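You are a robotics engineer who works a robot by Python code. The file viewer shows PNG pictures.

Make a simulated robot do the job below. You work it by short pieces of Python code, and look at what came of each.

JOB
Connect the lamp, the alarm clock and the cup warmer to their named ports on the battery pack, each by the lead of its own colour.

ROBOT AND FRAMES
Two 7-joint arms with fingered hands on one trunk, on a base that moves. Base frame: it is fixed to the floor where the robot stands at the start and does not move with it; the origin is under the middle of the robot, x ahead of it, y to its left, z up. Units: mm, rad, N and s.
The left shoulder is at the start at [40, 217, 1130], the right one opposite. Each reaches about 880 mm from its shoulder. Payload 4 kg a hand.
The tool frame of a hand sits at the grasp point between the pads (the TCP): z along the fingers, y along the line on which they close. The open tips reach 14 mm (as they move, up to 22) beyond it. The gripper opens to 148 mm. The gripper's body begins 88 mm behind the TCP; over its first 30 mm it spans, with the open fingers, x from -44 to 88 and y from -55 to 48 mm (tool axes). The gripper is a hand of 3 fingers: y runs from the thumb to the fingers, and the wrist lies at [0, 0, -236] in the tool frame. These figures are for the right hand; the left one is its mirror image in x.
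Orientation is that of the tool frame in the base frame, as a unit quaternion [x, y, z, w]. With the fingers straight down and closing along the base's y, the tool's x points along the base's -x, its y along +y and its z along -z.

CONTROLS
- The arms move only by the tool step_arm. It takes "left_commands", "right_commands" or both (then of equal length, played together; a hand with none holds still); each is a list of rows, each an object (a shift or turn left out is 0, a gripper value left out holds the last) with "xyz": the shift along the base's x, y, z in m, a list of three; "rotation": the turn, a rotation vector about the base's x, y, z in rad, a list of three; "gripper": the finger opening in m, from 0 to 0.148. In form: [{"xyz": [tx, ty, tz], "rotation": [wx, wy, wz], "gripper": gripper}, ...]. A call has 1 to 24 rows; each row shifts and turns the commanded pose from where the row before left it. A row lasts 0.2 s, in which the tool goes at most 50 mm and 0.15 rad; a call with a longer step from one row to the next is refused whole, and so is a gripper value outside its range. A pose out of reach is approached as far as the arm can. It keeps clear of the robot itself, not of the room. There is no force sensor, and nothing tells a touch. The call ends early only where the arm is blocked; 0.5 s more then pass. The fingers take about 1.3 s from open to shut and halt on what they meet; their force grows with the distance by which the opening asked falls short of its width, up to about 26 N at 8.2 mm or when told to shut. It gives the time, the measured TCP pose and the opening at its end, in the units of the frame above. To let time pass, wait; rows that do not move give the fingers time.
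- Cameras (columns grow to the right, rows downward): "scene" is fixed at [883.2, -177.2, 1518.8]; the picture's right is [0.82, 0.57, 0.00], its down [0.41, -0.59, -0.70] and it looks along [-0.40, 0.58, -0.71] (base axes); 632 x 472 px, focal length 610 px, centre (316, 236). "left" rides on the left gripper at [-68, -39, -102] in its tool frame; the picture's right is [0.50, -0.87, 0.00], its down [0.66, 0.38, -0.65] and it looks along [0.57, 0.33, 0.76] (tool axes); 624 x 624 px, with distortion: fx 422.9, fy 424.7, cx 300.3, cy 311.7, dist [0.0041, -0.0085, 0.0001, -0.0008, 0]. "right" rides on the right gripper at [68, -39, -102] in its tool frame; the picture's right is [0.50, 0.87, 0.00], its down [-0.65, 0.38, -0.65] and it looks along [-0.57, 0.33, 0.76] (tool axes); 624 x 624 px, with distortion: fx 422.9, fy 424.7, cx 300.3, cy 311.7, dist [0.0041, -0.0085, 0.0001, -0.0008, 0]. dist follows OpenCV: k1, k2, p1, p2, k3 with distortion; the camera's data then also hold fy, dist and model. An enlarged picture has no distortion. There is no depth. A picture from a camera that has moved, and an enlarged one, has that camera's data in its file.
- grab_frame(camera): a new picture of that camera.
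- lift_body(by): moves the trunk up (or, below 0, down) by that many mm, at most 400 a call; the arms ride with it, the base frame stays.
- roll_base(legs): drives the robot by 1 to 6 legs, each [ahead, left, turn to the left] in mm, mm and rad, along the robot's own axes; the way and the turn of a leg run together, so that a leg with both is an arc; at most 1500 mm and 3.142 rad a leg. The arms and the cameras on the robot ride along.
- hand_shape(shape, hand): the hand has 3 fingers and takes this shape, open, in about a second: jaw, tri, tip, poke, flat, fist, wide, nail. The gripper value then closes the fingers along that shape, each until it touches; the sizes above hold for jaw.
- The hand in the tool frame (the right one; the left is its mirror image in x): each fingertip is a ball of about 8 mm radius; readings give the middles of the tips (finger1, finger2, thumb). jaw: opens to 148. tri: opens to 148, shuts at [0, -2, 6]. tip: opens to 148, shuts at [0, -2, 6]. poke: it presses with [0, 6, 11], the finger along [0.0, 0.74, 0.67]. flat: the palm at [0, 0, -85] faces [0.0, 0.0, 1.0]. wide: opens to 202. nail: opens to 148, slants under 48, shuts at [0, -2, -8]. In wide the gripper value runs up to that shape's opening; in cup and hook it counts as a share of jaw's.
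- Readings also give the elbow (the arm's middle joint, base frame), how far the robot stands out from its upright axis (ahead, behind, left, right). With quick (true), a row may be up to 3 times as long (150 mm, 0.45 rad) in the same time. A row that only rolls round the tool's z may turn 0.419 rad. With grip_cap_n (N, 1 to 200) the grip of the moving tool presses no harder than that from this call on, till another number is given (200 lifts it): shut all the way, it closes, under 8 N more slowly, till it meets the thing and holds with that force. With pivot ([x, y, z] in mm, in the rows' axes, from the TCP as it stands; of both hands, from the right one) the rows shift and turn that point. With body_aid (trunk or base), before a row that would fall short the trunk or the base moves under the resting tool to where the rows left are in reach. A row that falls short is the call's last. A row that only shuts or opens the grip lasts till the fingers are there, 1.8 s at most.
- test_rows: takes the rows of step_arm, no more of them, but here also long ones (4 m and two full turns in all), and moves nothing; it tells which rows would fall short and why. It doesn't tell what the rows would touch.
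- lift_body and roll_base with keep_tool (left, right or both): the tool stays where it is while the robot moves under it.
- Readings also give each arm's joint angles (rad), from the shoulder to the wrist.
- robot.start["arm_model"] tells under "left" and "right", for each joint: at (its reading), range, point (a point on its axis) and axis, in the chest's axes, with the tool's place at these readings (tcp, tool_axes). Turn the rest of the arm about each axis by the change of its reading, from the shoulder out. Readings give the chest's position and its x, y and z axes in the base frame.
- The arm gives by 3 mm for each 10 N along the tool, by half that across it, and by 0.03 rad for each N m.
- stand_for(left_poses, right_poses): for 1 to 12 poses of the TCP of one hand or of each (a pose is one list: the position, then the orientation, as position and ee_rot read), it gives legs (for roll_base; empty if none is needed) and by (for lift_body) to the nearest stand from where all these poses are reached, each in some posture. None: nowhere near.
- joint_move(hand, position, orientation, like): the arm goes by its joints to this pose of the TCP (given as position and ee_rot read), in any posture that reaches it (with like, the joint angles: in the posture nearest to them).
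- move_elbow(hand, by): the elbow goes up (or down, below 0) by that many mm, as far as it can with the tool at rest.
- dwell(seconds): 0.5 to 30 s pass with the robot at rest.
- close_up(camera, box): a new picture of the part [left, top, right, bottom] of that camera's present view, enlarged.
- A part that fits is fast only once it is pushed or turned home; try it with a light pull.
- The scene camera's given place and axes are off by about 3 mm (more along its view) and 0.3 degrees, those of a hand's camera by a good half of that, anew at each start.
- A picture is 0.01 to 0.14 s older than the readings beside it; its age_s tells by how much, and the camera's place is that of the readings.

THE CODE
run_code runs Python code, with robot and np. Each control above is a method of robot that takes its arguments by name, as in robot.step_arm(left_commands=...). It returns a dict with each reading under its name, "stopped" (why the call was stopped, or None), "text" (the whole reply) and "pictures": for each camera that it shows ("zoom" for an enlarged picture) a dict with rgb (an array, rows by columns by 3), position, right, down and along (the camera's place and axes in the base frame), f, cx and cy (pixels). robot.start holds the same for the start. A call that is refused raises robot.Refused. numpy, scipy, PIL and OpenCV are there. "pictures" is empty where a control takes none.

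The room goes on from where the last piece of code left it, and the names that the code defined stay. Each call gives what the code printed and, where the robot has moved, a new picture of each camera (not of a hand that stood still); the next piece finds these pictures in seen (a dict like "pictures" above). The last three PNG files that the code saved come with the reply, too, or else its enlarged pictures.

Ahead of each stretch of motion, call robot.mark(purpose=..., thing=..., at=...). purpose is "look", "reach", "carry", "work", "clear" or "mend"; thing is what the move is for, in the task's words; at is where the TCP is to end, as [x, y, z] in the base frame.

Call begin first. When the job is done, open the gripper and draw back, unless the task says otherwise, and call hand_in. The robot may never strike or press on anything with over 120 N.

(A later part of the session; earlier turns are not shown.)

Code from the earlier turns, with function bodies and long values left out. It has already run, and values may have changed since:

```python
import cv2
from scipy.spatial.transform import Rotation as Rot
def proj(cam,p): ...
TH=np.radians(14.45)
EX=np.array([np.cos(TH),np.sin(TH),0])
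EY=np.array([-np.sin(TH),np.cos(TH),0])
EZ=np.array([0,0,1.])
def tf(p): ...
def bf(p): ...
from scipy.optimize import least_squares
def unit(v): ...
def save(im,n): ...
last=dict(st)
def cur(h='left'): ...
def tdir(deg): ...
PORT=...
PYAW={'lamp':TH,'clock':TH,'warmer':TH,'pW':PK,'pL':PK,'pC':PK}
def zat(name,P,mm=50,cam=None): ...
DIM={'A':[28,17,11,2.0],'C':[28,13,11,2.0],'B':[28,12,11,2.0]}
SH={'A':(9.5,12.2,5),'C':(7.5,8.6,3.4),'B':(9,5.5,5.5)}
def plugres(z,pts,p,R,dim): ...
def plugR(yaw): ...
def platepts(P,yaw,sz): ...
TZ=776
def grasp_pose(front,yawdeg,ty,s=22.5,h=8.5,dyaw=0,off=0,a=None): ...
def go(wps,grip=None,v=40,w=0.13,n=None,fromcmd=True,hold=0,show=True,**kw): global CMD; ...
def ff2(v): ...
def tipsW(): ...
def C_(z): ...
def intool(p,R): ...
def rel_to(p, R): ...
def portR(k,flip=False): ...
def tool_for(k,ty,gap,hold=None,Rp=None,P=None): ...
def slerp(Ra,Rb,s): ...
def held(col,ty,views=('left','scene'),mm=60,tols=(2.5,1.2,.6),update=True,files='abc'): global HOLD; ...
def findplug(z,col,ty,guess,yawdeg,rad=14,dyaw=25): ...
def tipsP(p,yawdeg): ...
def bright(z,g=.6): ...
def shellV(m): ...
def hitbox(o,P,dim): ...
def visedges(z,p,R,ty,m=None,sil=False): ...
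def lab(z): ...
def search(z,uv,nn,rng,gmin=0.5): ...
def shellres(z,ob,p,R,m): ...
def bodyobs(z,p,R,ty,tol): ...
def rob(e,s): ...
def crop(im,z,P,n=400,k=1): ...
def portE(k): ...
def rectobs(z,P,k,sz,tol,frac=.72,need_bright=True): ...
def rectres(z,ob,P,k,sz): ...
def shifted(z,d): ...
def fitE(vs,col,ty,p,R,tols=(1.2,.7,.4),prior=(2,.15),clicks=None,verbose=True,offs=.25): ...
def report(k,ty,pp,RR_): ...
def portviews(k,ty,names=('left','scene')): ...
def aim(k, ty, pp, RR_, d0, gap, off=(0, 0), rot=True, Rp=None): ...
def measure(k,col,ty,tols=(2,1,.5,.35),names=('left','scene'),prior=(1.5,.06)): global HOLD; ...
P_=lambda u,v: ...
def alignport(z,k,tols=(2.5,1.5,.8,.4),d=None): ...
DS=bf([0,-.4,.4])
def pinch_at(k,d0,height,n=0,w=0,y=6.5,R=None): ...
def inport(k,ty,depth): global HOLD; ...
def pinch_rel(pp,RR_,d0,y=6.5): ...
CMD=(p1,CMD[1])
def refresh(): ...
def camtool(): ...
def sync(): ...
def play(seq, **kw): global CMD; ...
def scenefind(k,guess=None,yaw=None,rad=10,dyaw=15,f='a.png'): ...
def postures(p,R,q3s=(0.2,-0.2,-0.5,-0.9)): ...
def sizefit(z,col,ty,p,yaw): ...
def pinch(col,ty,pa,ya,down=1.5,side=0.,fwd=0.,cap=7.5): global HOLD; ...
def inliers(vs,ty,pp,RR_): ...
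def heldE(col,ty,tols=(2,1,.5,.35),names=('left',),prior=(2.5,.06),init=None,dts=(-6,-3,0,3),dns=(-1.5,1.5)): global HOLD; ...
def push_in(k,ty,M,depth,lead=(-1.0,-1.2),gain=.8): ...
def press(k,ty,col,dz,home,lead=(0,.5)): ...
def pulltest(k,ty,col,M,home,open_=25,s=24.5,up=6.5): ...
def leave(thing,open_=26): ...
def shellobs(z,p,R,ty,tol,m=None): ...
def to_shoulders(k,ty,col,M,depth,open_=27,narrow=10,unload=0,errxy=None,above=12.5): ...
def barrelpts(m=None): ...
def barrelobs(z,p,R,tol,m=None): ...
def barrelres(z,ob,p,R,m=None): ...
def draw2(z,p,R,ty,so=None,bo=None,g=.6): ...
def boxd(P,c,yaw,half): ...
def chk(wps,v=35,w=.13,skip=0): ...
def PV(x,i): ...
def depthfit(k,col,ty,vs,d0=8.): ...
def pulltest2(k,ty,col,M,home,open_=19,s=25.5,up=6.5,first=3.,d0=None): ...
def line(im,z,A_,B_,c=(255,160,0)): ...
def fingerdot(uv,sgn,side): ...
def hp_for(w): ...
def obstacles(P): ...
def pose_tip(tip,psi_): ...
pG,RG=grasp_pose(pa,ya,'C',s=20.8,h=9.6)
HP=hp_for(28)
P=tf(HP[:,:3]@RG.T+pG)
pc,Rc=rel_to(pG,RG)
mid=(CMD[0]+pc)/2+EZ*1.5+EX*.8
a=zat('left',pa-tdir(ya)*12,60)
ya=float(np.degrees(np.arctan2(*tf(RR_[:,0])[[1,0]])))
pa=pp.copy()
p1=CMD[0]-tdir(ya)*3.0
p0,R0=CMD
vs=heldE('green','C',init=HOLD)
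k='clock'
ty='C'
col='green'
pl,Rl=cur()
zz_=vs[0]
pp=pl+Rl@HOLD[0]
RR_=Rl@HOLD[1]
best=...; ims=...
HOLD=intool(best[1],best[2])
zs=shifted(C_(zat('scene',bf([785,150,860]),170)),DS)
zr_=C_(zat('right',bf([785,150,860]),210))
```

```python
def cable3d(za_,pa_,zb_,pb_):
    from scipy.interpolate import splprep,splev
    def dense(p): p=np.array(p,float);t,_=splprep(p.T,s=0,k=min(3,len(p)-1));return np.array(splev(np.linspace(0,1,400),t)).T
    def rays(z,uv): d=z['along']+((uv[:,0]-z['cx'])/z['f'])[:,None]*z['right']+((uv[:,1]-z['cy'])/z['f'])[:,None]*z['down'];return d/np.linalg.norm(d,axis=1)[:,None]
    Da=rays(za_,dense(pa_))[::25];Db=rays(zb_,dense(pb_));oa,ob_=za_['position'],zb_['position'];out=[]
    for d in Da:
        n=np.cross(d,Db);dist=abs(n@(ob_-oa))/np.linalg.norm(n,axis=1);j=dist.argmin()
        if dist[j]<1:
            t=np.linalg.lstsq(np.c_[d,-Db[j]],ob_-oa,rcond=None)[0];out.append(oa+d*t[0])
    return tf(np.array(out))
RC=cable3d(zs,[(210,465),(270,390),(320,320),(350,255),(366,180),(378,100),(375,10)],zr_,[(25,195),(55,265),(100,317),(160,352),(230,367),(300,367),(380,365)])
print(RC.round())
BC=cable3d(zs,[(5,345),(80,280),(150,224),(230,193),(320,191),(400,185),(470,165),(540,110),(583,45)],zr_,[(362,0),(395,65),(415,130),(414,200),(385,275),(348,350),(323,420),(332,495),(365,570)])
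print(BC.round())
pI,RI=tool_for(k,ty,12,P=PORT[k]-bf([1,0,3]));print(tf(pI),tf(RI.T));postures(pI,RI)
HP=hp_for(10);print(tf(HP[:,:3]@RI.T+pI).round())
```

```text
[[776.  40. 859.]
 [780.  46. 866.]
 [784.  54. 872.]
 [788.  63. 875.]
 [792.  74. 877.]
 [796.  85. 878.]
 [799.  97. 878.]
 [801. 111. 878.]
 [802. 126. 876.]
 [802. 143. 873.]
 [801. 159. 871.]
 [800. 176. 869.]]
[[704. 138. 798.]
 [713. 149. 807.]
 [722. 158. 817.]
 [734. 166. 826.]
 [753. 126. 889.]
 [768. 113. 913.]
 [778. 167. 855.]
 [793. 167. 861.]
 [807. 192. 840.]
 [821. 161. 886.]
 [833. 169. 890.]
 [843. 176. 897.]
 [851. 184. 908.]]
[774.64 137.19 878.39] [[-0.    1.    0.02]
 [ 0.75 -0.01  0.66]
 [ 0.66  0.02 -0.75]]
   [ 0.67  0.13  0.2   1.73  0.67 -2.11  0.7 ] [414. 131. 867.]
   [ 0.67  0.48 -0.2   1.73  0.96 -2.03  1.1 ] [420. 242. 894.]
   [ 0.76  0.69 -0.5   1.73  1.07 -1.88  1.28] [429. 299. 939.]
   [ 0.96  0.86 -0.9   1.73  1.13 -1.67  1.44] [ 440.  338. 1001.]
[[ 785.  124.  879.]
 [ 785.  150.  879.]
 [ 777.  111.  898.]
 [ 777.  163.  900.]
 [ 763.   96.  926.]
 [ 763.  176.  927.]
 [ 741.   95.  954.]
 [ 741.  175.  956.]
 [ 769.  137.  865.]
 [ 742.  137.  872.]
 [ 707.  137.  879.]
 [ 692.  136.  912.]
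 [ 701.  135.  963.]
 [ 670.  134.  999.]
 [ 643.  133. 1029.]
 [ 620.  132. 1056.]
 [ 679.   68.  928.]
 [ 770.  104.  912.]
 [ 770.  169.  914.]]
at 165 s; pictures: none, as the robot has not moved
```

```python
p0,R0=CMD
wps=[(bf([658,462,868]),slerp(R0,RI,.14)),(bf([655,350,930]),slerp(R0,RI,.58)),(bf([705,185,915]),slerp(R0,RI,.95)),(pI+EZ*8-EX*20+EY*6,RI),(pI,RI)]
path=chk(wps,v=38)
go(wps,v=38,hold=1)
sync();ZCLIP=None;AVOID=k;M=measure(k,col,ty)
```

```text
rows 19
0 [665. 477. 833.] [(31, 'pack', 7), (32, 'warmer', 3)]
1 [660. 469. 855.] [(51, 'pack', 5), (54, 'warmer', 3)]
2 [658. 460. 871.] [(59, 'pack', 5), (70, 'table', 0)]
3 [657. 448. 884.] [(70, 'pack', 5), (82, 'warmer', 1)]
4 [656. 435. 896.] [(78, 'pack', 3), (93, 'warmer', 1)]
5 [656. 420. 907.] [(83, 'pack', 3), (106, 'warmer', 1)]
6 [655. 404. 917.] [(86, 'pack', 1), (116, 'pC', 5)]
7 [655. 387. 924.] [(89, 'pack', 1), (120, 'pC', 3)]
8 [655. 368. 929.] [(93, 'pack', 1), (123, 'pC', 3)]
9 [655. 348. 930.] [(98, 'pack', 1), (126, 'pC', 3)]
10 [657. 325. 929.] [(103, 'pack', 1), (127, 'pC', 3)]
11 [662. 297. 928.] [(105, 'pack', 1), (129, 'pC', 1)]
12 [670. 268. 926.] [(106, 'pack', 1), (126, 'table', 8)]
13 [681. 238. 923.] [(105, 'pack', 1), (107, 'clock', 0)]
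14 [693. 209. 919.] [(88, 'clock', 0), (102, 'pack', 1)]
15 [706. 183. 914.] [(75, 'clock', 0), (96, 'pack', 1)]
16 [730. 158. 901.] [(49, 'clock', 8), (76, 'pack', 1)]
17 [758. 142. 885.] [(23, 'clock', 8), (52, 'pack', 1)]
18 [775. 137. 878.] [(16, 'clock', 8), (42, 'pack', 1)]
every row is in reach
left fingertips at the last pose, as now bent (base frame): [[725.0, 317.0, 877.0], [719.0, 340.0, 878.0], [715.0, 326.0, 872.0]]
stopped None | t 168.9 | L [774.37 138.14 877.9 ] z [ 0.66  0.02 -0.75] x [-0.    1.    0.02] w 7.3 
   q [0.808, 0.763, -0.614, 1.759, 1.096, -1.812, 1.346] elbow [430. 317. 957.] tips [[-11.9, 5.1, 5.5], [11.6, 4.9, 4.4], [0.4, -3.6, 4.3]] chest [82.9, -39.9, 1130.4]
   rows 20 err [-0.28  0.95 -0.49] [-3.53 -5.03 -1.03]
  align left [1.68 0.14 2.35] n [14, 14, 14, 14] rms 0.026
  align scene [-0.01 -0.63  0.9 ] n [1, 9, 14, 14] rms 0.032
  fit cost 10.7 n [(23, 20), (0, 12)] sd [0.17 0.17 0.15 0.8  0.32 0.63] offs [-0.08 -0.01]
tip vs port: above 10.09  w -2.10  n 0.81 | rot about t,w,n [-0.46  1.02 -0.53]
  in hand change (t,w,n) [-0.06  0.04 -0.06] [-0.47  0.75 -0.7 ]
at 169 s; pictures: scene, left, a.png, b.png
```

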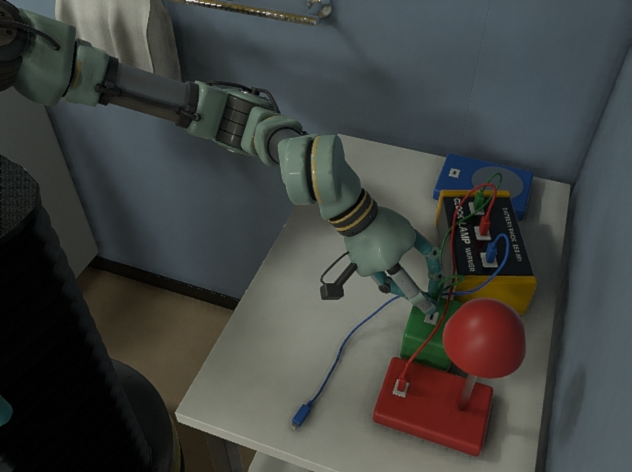

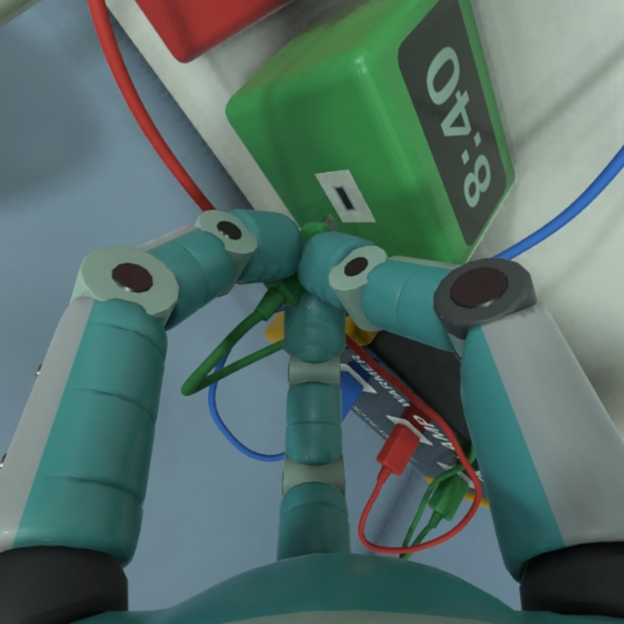

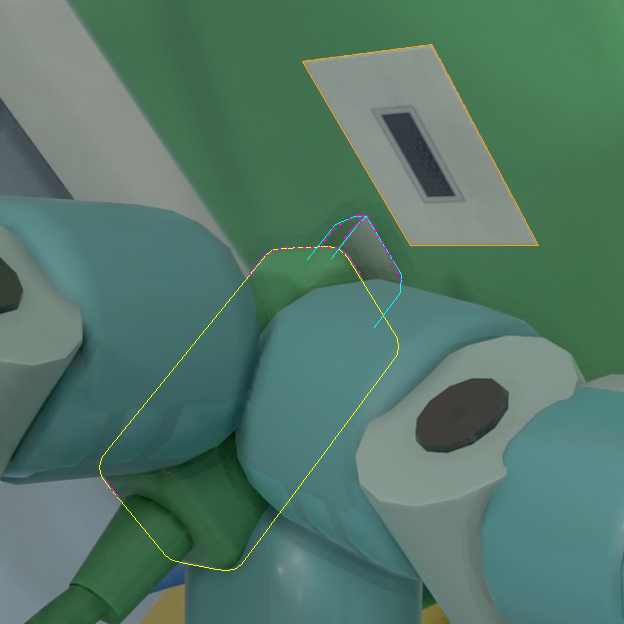

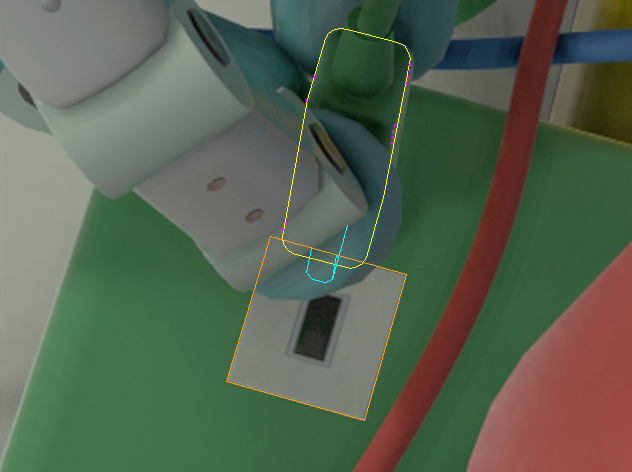

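```python
e1,e2=portE(k);HOL=[]
for sz0,tl in (((3.3,8.8),.3),((4.9,10.2),.3)):
    xs=np.r_[sz0,0,0]
    for tol in (tl,.2):
        ob_=rectobs(M[3][0],PORT[k]+e1*xs[2]+e2*xs[3],k,xs[:2],tol,frac=.6,need_bright=False)
        xs=least_squares(lambda v:rob(rectres(M[3][0],ob_,PORT[k]+e1*v[2]+e2*v[3],k,v[:2]),.1),xs).x
    print(xs);HOL.append(tuple(xs[:2]))
HOLES={'warmer':HOL,'clock':HOL}
robot.mark(purpose='work',thing='green plug into the clock port',at=[float(v) for v in pI-EZ*17])
go([aim(k,ty,*M[:3],2.0)],n=3,hold=1)
sync();M=measure(k,col,ty)
```

```text
[ 3.56  0.3   0.37 -4.4 ]
[ 4.52 10.41 -0.1  -0.13]
stopped None | t 169.8 | L [776.91 137.17 870.8 ] z [ 0.65  0.01 -0.76] x [0.01 1.   0.01] w 8.8 
   q [0.806, 0.756, -0.616, 1.731, 1.1, -1.791, 1.321] elbow [428. 319. 957.] tips [[-11.9, 5.1, 5.5], [11.8, 5.6, 3.8], [-0.3, -4.8, 3.3]] chest [83.0, -40.0, 1130.4]
   rows 4 err [0.95 1.73 0.3 ] [-2.77 -4.54 -1.25]
  align left [1.18 0.07 3.79] n [0, 14, 14, 8] rms 0.017
  align scene [ 0.04 -0.46  0.43] n [2, 3, 14, 13] rms 0.016
  fit cost 7.9 n [(12, 20), (0, 9)] sd [0.19 0.19 0.16 1.23 0.46 0.71] offs [0.04 0.03]
tip vs port: above 2.47  w -0.41  n 0.43 | rot about t,w,n [-3.94 -1.77 -1.04]
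  in hand change (t,w,n) [-0.1  -0.36  0.74] [-3.88 -1.71 -0.79]
at 170 s; pictures: scene, left, a.png, b.png
```

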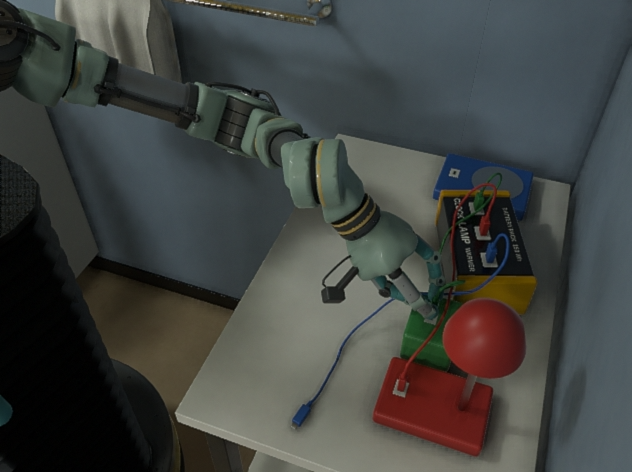

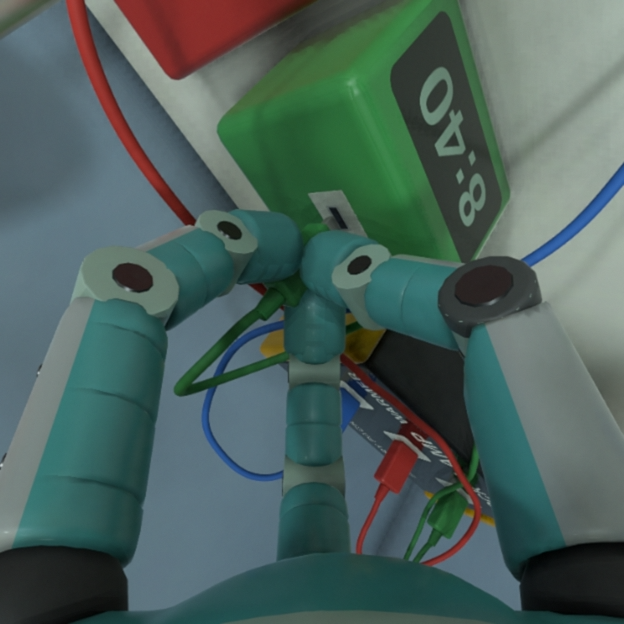

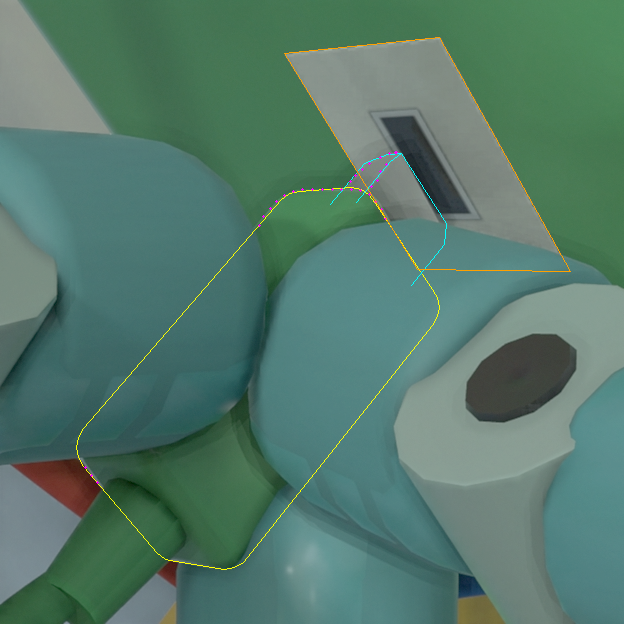

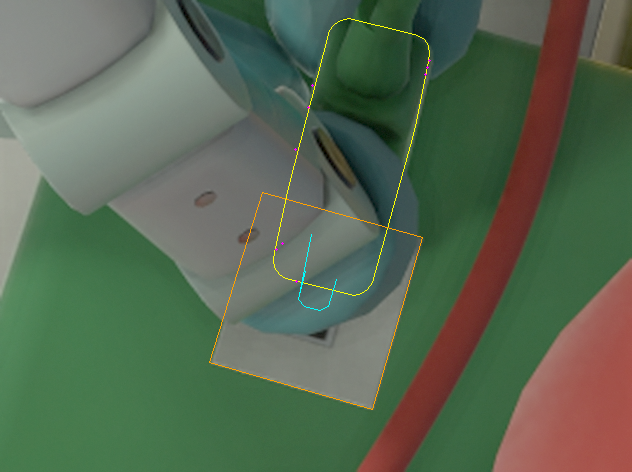

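```python
HOLES={kk:[(3.3,8.7),(4.6,10.3)] for kk in('warmer','clock')}
def tipview(k,ty,M,mm=20):
    z=zat('left',PORT[k]-M[2]+EZ*3,mm);zc=shifted(C_(z),M[2]);raw=bright(z,.7);im=draw2(zc,M[0],M[1],ty,None,None,.7)
    for sz in HOLES[k]: cv2.polylines(im,[np.round(proj(zc,platepts(PORT[k],PYAW[k],sz))).astype(np.int32)],True,(255,160,0),1)
    save(np.hstack([raw,im]),'c.png');return zc
M=measure(k,col,ty);zc=tipview(k,ty,M)
```

```text
align left [1.16 0.07 3.8 ] n [0, 14, 14, 8] rms 0.01
  align scene [ 0.04 -0.51  0.49] n [2, 2, 14, 13] rms 0.017
  fit cost 2.8 n [(8, 19), (0, 8)] sd [0.19 0.19 0.16 1.17 0.49 0.79] offs [0.02 0.01]
tip vs port: above 2.60  w -0.40  n 0.61 | rot about t,w,n [-2.32 -1.99 -1.47]
  in hand change (t,w,n) [-0.12  0.04  0.16] [ 1.62 -0.19 -0.46]
at 170 s; pictures: a.png, b.png, c.png
```

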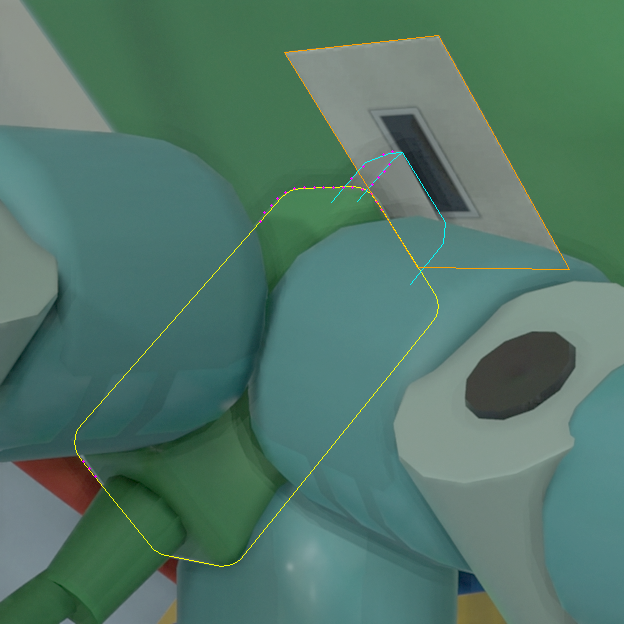

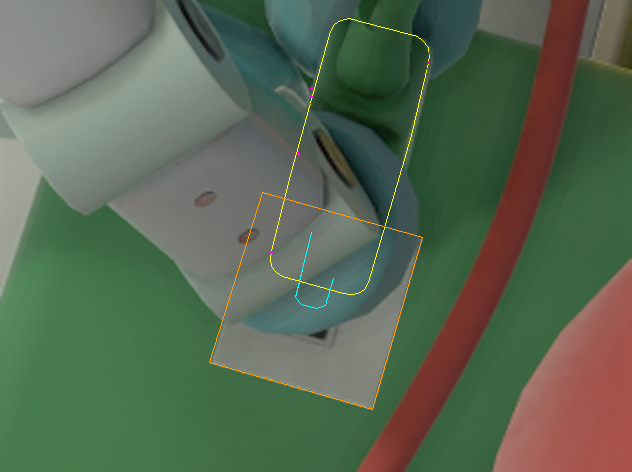

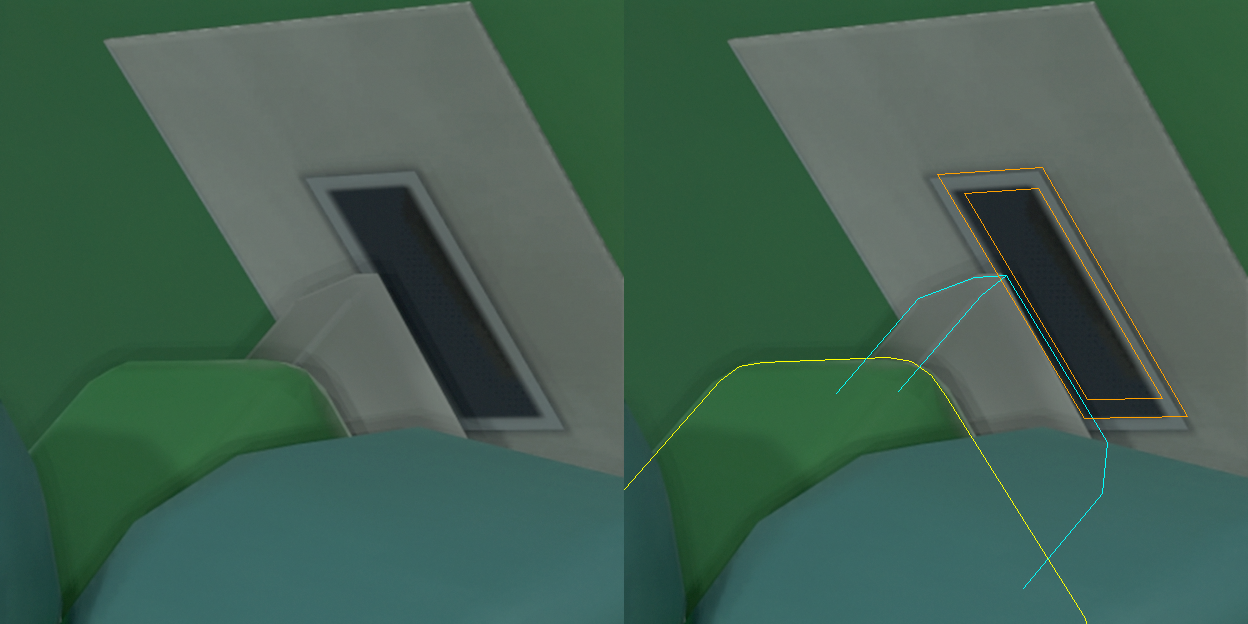

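```python
HOLES={kk:[(3.4,9.4),(4.7,10.9)] for kk in('warmer','clock')}
AVOID=None
pp,RR_,ims=fitE([zc,M[3][0],M[3][1]],col,ty,M[0],M[1],tols=(.5,.35,.25,.2),prior=(1,.06),offs=.15)
report(k,ty,pp,RR_);save(ims[0],'a.png');save(ims[1],'b.png');save(ims[2],'c.png')
pl,Rl=cur();print((np.array(last['left_fingertips'])@Rl.T+pl+M[2]-pp)@RR_);AVOID=k
```

```text
fit cost 4.7 n [(17, 16), (18, 18), (0, 7)] sd [0.13 0.14 0.13 0.71 0.28 0.49] offs [ 0.   -0.    0.04  0.01]
tip vs port: above 2.61  w -0.45  n 0.30 | rot about t,w,n [-0.23 -1.22 -1.5 ]
[[-21.97  10.82   3.54]
 [-23.35 -12.9    4.3 ]
 [-16.96  -0.73  12.42]]
at 170 s; pictures: a.png, b.png, c.png
```

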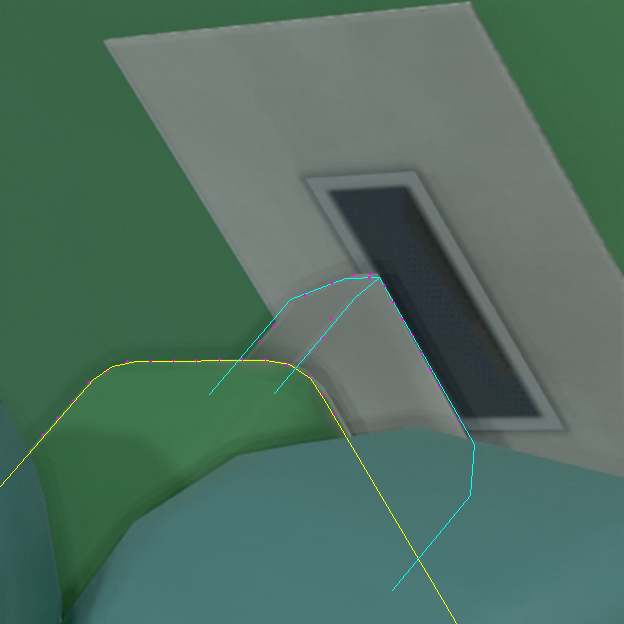

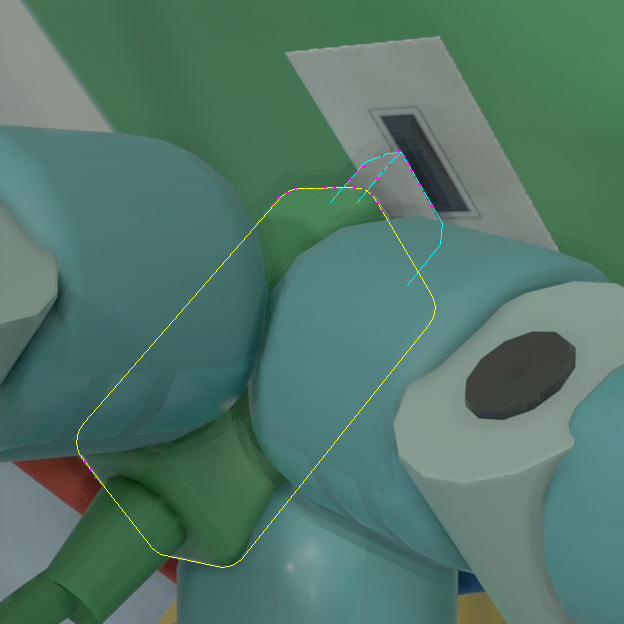

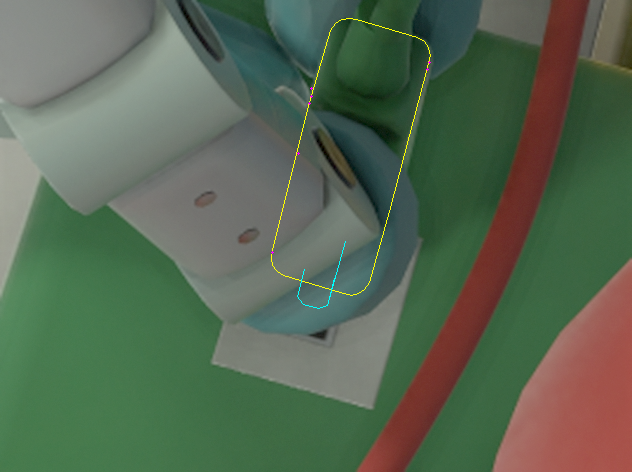

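```python
M=(pp,RR_,M[2],M[3]);HOLD=intool(pp-M[2],RR_)
push_in(k,ty,M,5.5,lead=(0,.3))
ZCLIP=PORT[k][2]+.6;sync();M=measure(k,col,ty,tols=(3,2,1,.5,.35),prior=(2,.04));zc=tipview(k,ty,M)
pl,Rl=cur();print((np.array(last['left_fingertips'])@Rl.T+pl+M[2]-M[0])@M[1])
```

```text
tip vs port: above 2.61  w -0.45  n 0.30 | rot about t,w,n [-0.23 -1.22 -1.5 ]
stopped None | t 171.0 | L [776.02 135.75 866.4 ] z [ 0.65  0.   -0.76] x [0.01 1.   0.01] w 8.2 
   q [0.796, 0.752, -0.618, 1.73, 1.08, -1.772, 1.318] elbow [428. 319. 955.] tips [[-10.7, 5.2, 5.7], [12.4, 4.8, 3.4], [0.6, -4.2, 4.5]] chest [82.5, -38.5, 1130.2]
   err [0.12 0.67 4.01] [-5.14 -8.75 -0.46]
  align left [1.3  0.4  3.59] n [0, 7, 14, 6] rms 0.028
  align scene [ 0.02 -0.52  0.54] n [1, 1, 11, 9] rms 0.014
  fit cost 6.0 n [(5, 17), (0, 8)] sd [0.24 0.22 0.17 0.84 0.54 1.17] offs [ 0.14 -0.01]
tip vs port: above -0.95  w 0.07  n -0.18 | rot about t,w,n [-0.47 -0.11 -2.66]
  in hand change (t,w,n) [-0.89 -1.15 -0.86] [-0.31  0.76 -1.33]
[[-21.28  10.26   3.97]
 [-22.   -12.89   5.66]
 [-15.7   -0.91  11.83]]
at 171 s; pictures: scene, left, a.png, b.png, c.png
```

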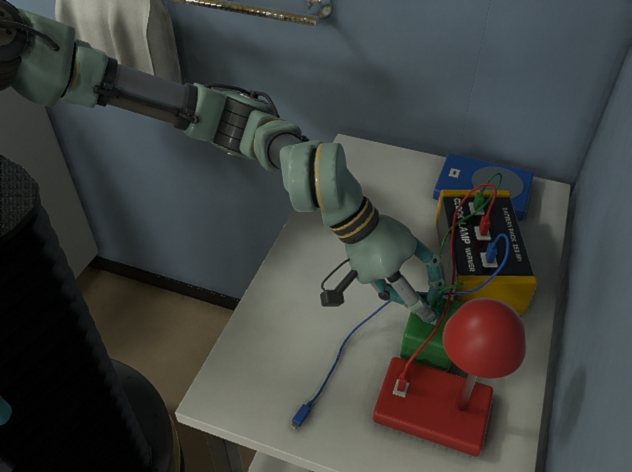

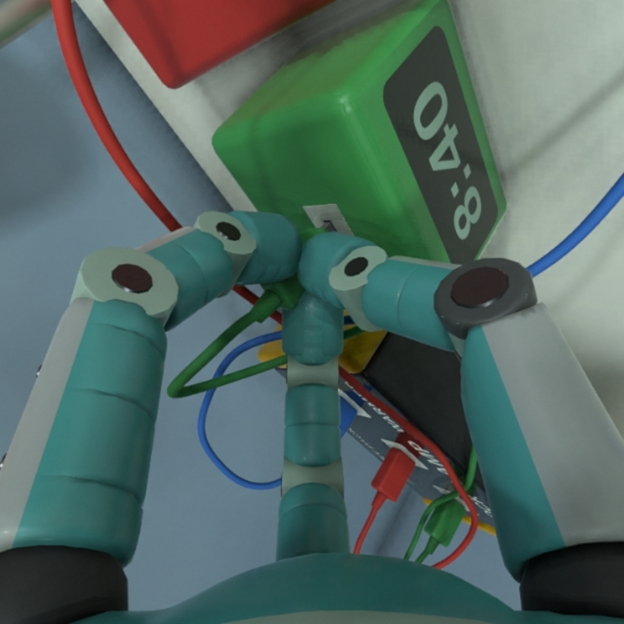

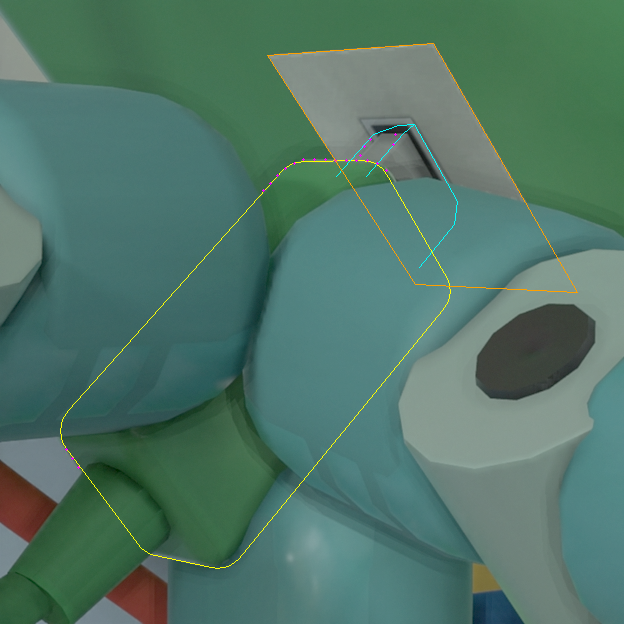

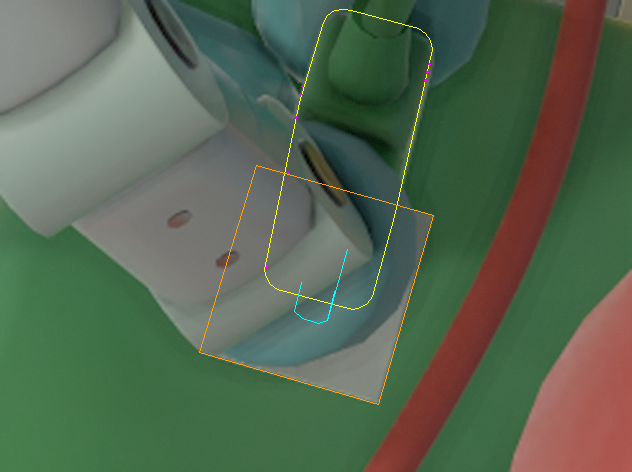

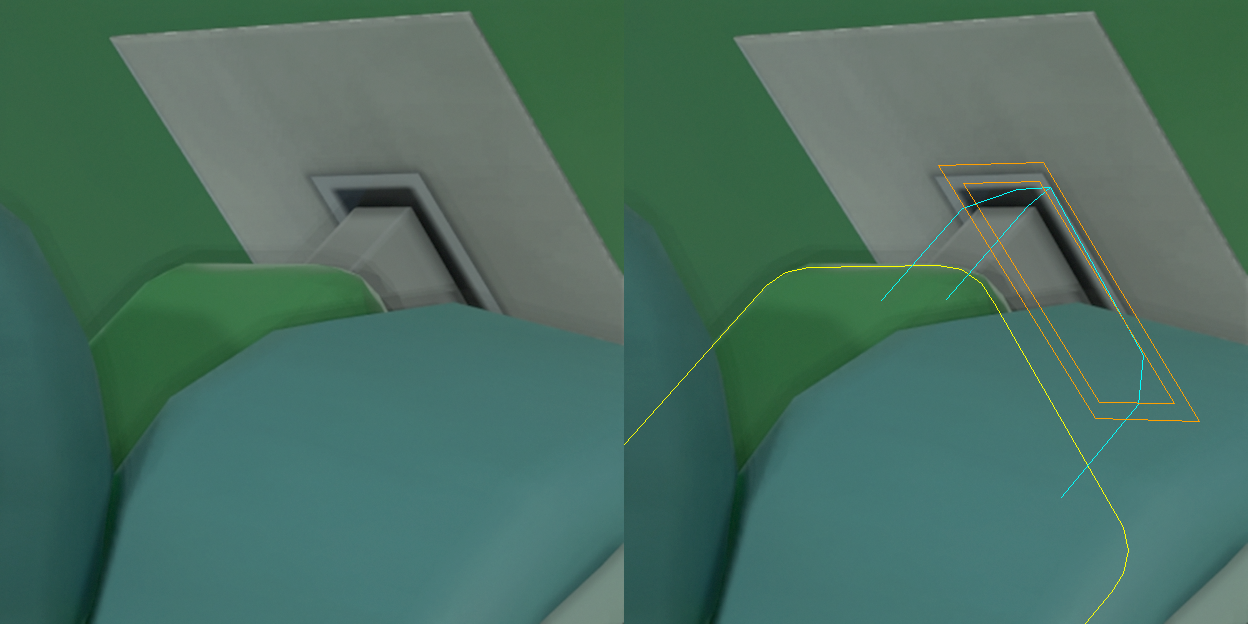

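```python
def press2(k,ty,col,dz,lead=(0,.5),cap=None,guess=None):
    Rp=portR(k);p0=CMD[0];L=Rp[:,1]*lead[0]+Rp[:,2]*lead[1]
    kw={} if cap is None else dict(grip_cap_n=cap)
    play([(p0+(L-EZ*dz)*s,None) for s in(.2,.5,.8,1,1,1)],**kw)
    sync()
    if guess is not None: inport(k,ty,guess)
    M=measure(k,col,ty,tols=(3,1.5,.7,.35),prior=(2,.04));tipview(k,ty,M)
    pl,Rl=cur();print((np.array(last['left_fingertips'])@Rl.T+pl+M[2]-M[0])@M[1]);print(tipsW()+tf(M[2])-tf(PORT[k]));return M
print(tipsW()+tf(M[2])-tf(PORT[k]))
M=press2(k,ty,col,3.0,lead=(0,1.0),cap=11)
```

```text
[[ -3.75 -11.59  26.08]
 [ -5.43  11.49  27.88]
 [-11.61  -0.18  21.04]]
stopped None | t 172.8 | L [774.52 136.34 863.7 ] z [ 0.65  0.01 -0.76] x [0.01 1.   0.02] w 7.6 
   q [0.787, 0.752, -0.618, 1.735, 1.072, -1.766, 1.319] elbow [428. 316. 953.] tips [[-11.1, 5.6, 5.3], [12.4, 4.8, 3.4], [0.1, -2.3, 2.7]] chest [82.1, -38.7, 1130.2]
   err [-0.38  1.26  4.31] [  0.03 -11.23  -2.89]
  align left [1.02 0.12 2.58] n [1, 4, 14, 5] rms 0.022
  align scene [ 0.   -0.43  0.51] n [3, 0, 8, 10] rms 0.016
  fit cost 10.5 n [(0, 14), (0, 17)] sd [0.24 0.21 0.14 0.79 0.37 1.03] offs [ 0.15 -0.13]
tip vs port: above -3.00  w -0.67  n -2.33 | rot about t,w,n [-3.16  4.36 -2.18]
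  in hand change (t,w,n) [-0.38 -0.88 -3.42] [-2.79  4.25  0.61]
[[-21.86  11.42   6.3 ]
 [-22.34 -12.16   6.86]
 [-18.99  -0.11  13.62]]
[[ -5.5  -12.14  24.12]
 [ -7.23  11.35  25.41]
 [-13.13  -0.86  21.12]]
at 173 s; pictures: scene, a.png, b.png, c.png
```

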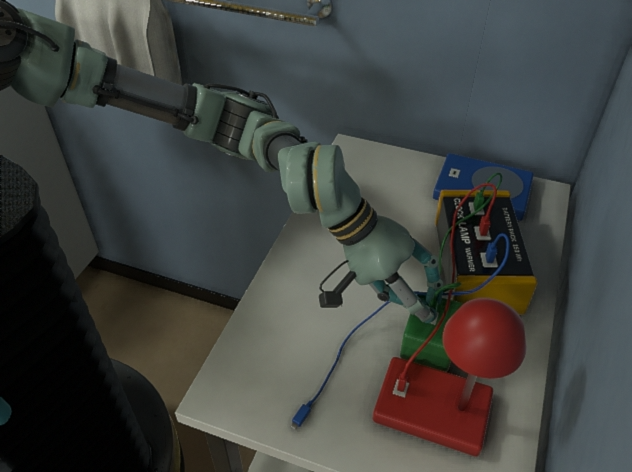

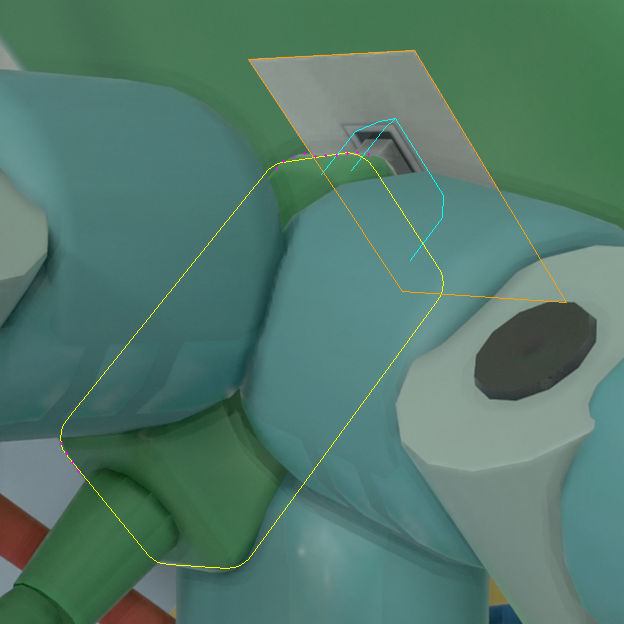

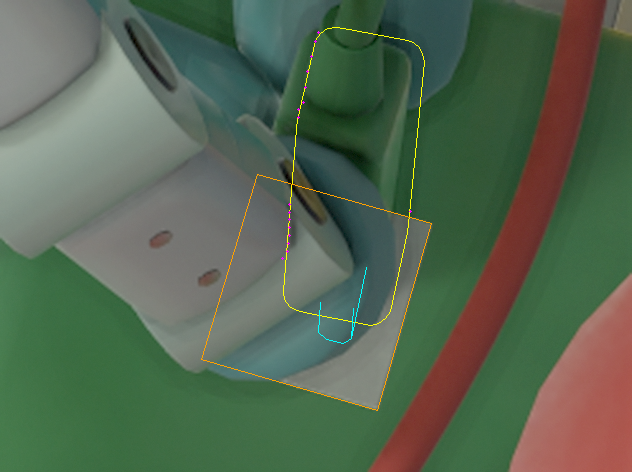

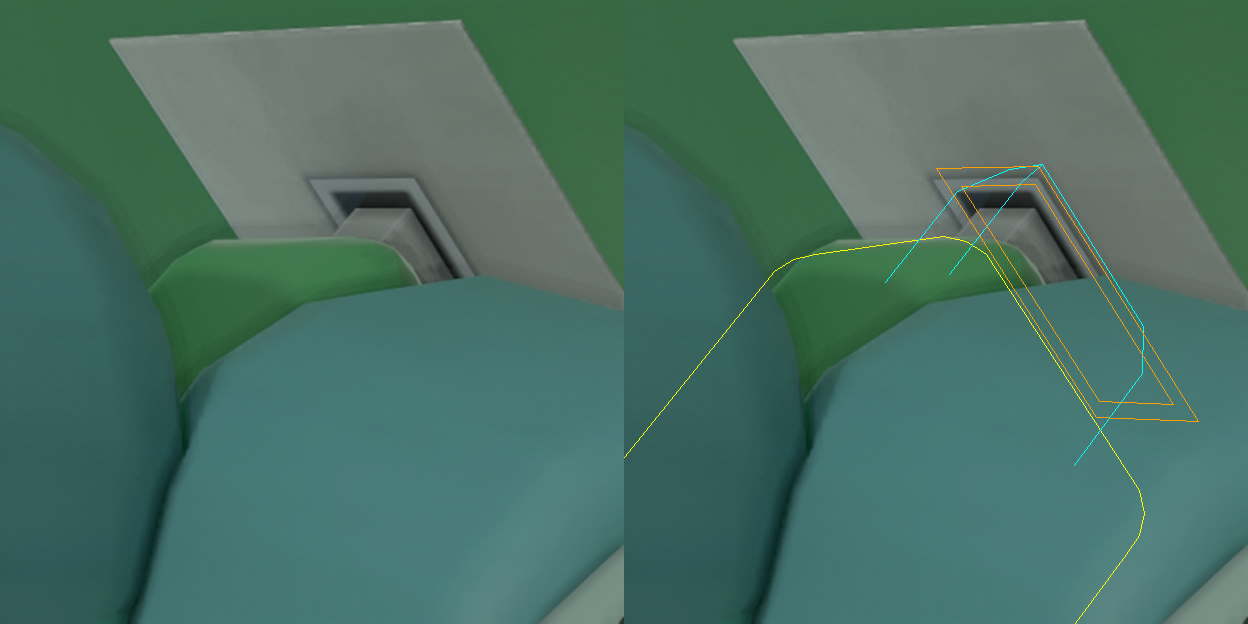

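```python
def depthfit(k,col,ty,vs,d0=8.,inits=None,show=True):
    Rp=portR(k);best=None
    def PQ(x):
        R_=Rp@Rot.from_rotvec(x[3:6]/20).as_matrix();return PORT[k]+Rp[:,1]*x[1]+Rp[:,2]*x[2]-R_[:,0]*(SH[ty][0]-x[0]),R_
    for z in vs: lab(z);z['_col']=col
    for d_,tw in (inits or [(d0,0)]):
        x=np.array([d_,0,0,0,np.radians(tw)*20,0.])
        for tol in (1.0,.7,.5,.3):
            bo=[bodyobs(z,*PQ(x),ty,tol) for z in vs]
            def ff_(x):
                pp,R_=PQ(x);return np.concatenate([rob(plugres(z,b,pp,R_,DIM[ty])-.5/(z['f']/((pp-z['position'])@z['along'])),.1)*.6 for z,b in zip(vs,bo) if len(b)]+[x[1:3]/.15,x[3:]/20/[.03,.05,.03]])
            s=least_squares(ff_,x);x=s.x
        pp,R_=PQ(x);n=sum((abs(plugres(z,b,pp,R_,DIM[ty])-.5/(z['f']/((pp-z['position'])@z['along'])))<.15).sum() for z,b in zip(vs,bo) if len(b))
        if best is None or n>best[0]: best=(n,x,bo,s.cost)
    n,x,bo,cost=best;pp,R_=PQ(x)
    print('  depth %.2f gap %.2f'%(x[0],SH[ty][0]-x[0]),'w,n',x[1:3],'rot',np.degrees(x[3:]/20),'cost',round(cost,1),[len(b) for b in bo],'inl',n)
    if show:
        for z,b,nm in zip(vs,bo,'abc'): save(draw2(z,pp,R_,ty,None,b),nm+'.png')
    return pp,R_,x
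zc=tipview(k,ty,M)
pp,RR_,xx=depthfit(k,col,ty,[M[3][0],M[3][1],zc],inits=[(d_,t_) for d_ in(1.5,2.5,3.5) for t_ in(-2,0,2,4)])
M=(pp,RR_,M[2],M[3]);HOLD=intool(pp-M[2],RR_);pl,Rl=cur();print((np.array(last['left_fingertips'])@Rl.T+pl+M[2]-M[0])@M[1])
```

```text
depth 2.60 gap 3.65 w,n [0.07 0.02] rot [-0.69  1.95 -1.99] cost 4.2 [16, 12, 14] inl 40
[[-21.04  11.21   4.7 ]
 [-21.57 -12.32   6.31]
 [-17.91  -0.    12.39]]
at 173 s; pictures: a.png, b.png, c.png
```

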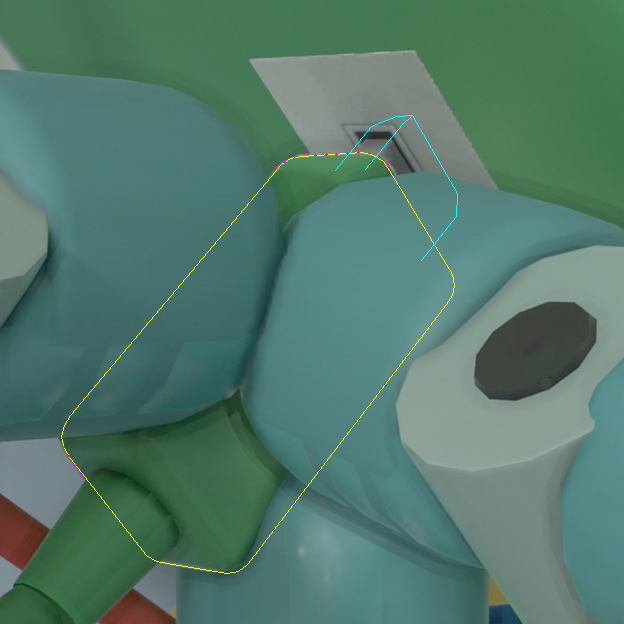

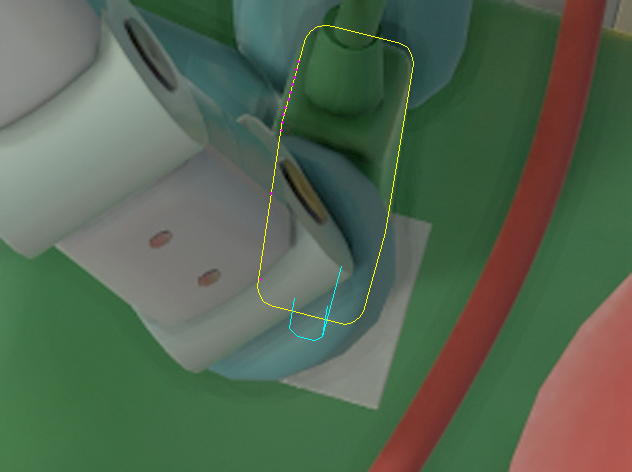

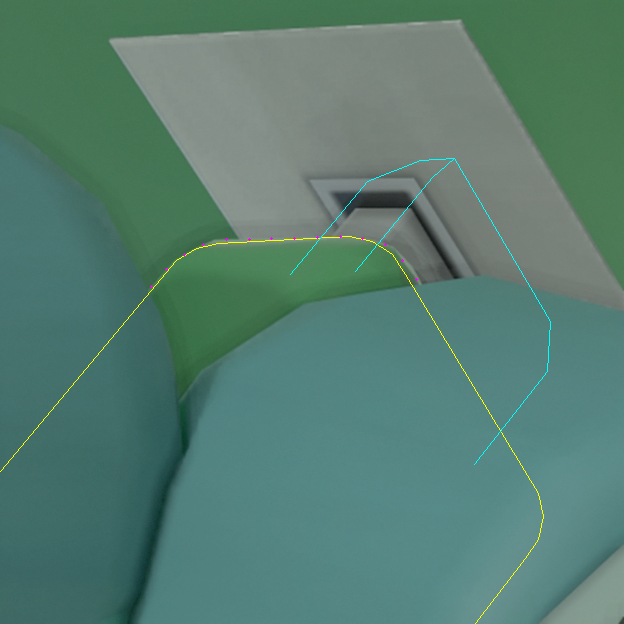

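```python
def press3(k,ty,col,dz,lead=(0,.5),cap=None,ds=(2.5,3.5,4.5,5.5,6.1)):
    global HOLD
    Rp=portR(k);p0=CMD[0];L=Rp[:,1]*lead[0]+Rp[:,2]*lead[1]
    kw={} if cap is None else dict(grip_cap_n=cap)
    play([(p0+(L-EZ*dz)*s,None) for s in(.2,.5,.8,1,1,1)],**kw)
    return depthlook(k,ty,col,ds)
def depthlook(k,ty,col,ds=(2.5,3.5,4.5,5.5,6.1)):
    global HOLD
    sync();inport(k,ty,np.mean(ds));vs=portviews(k,ty);d0=vs[0]['_d']
    zc=shifted(C_(zat('left',PORT[k]-d0+EZ*3,20)),d0)
    pp,RR_,xx=depthfit(k,col,ty,vs+[zc],inits=[(d_,t_) for d_ in ds for t_ in(-3,0,3)])
    M=(pp,RR_,d0,vs);HOLD=intool(pp-d0,RR_);pl,Rl=cur();print((np.array(last['left_fingertips'])@Rl.T+pl+M[2]-M[0])@M[1]);print(tipsW()+tf(M[2])-tf(PORT[k]));return M
M=press3(k,ty,col,3.0,lead=(-.3,-.8))
```

```text
stopped None | t 174.6 | L [775.4  136.53 861.8 ] z [ 0.65  0.01 -0.76] x [0.01 1.   0.02] w 8.3 
   q [0.785, 0.752, -0.618, 1.73, 1.065, -1.756, 1.312] elbow [428. 313. 951.] tips [[-11.1, 5.6, 5.3], [12.4, 4.8, 3.4], [0.1, -2.3, 2.7]] chest [81.6, -40.1, 1131.0]
   err [-0.3   1.15  5.41] [ -0.32 -13.86  -3.03]
  align left [ 1.1  -1.    3.02] n [2, 3, 14, 5] rms 0.014
  align scene [ 0.02 -0.43  0.44] n [1, 1, 6, 9] rms 0.017
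  depth 3.33 gap 2.92 w,n [0.03 0.01] rot [-0.98 -0.54 -1.29] cost 2.7 [17, 13, 13] inl 42
[[-20.33  11.03   4.61]
 [-21.04 -12.5    6.14]
 [-16.98  -0.25  12.1 ]]
[[ -4.3  -11.62  23.04]
 [ -6.04  11.87  24.29]
 [-11.93  -0.34  20.01]]
at 175 s; pictures: scene, a.png, b.png, c.png
```

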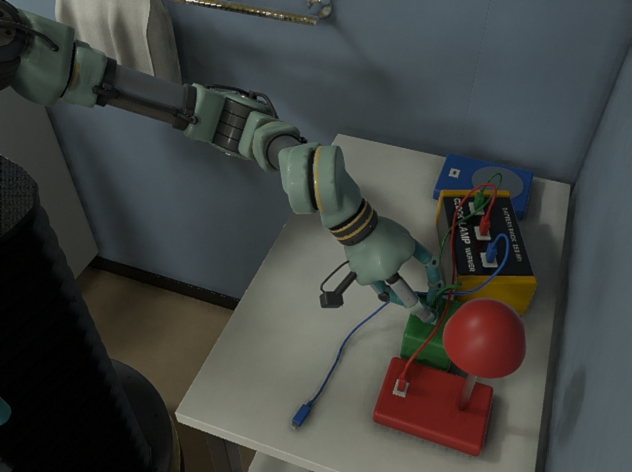

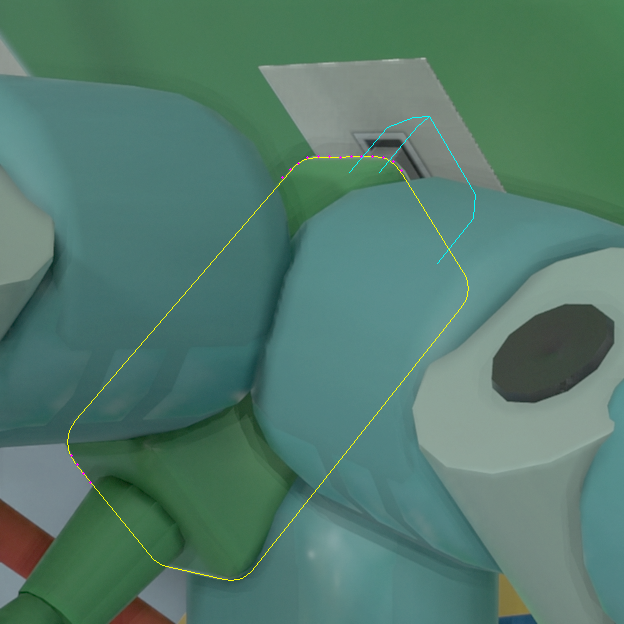

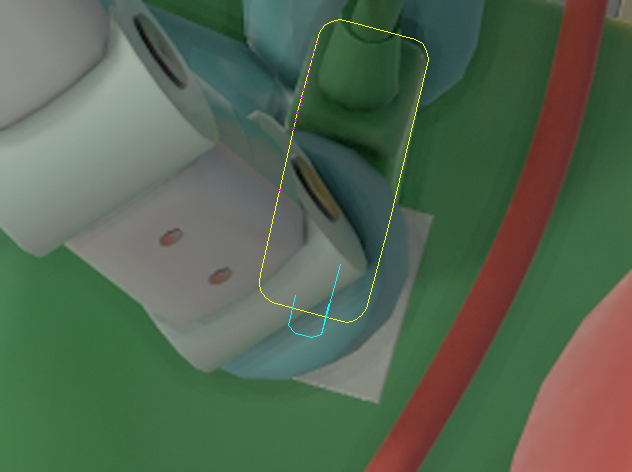

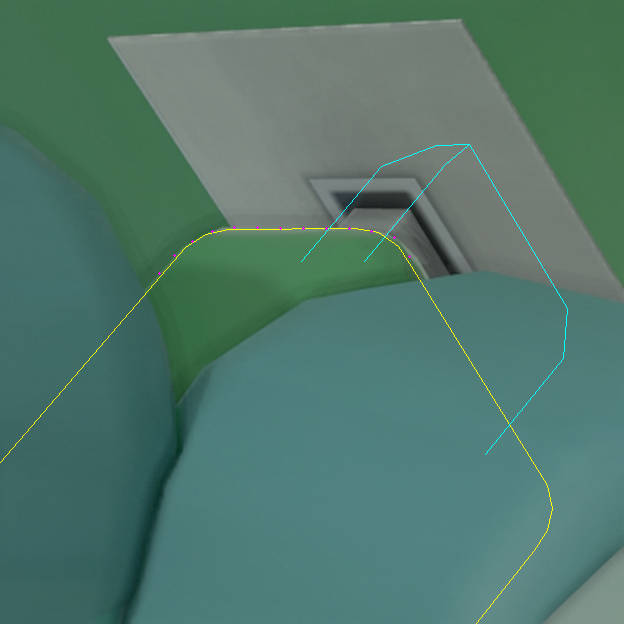

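```python
M=press3(k,ty,col,3.5,lead=(-.2,.3),ds=(3.5,4.5,5.5,6.1))
```

```text
stopped None | t 176.0 | L [774.03 135.64 859.7 ] z [ 0.65  0.01 -0.76] x [0.01 1.   0.02] w 7.7 
   q [0.778, 0.752, -0.618, 1.731, 1.058, -1.751, 1.312] elbow [423. 317. 950.] tips [[-11.1, 5.6, 5.3], [11.8, 6.4, 4.1], [0.1, -2.3, 2.7]] chest [81.5, -40.0, 1131.0]
   err [-1.37  0.06  6.81] [ -0.32 -13.86  -3.03]
  align left [ 1.78 -1.2   4.66] n [1, 0, 14, 4] rms 0.017
  align scene [ 0.01 -0.37  0.32] n [0, 1, 4, 8] rms 0.013
  depth 6.40 gap -0.15 w,n [-0.11  0.04] rot [-2.04 -0.24  0.04] cost 4.6 [17, 16, 13] inl 43
[[-20.28  11.66   6.06]
 [-22.08 -11.21   5.5 ]
 [-17.24   0.17  13.35]]
[[ -5.69 -11.7   20.17]
 [ -5.75  11.17  21.95]
 [-13.31  -0.42  17.14]]
at 176 s; pictures: scene, left, a.png, b.png, c.png
```

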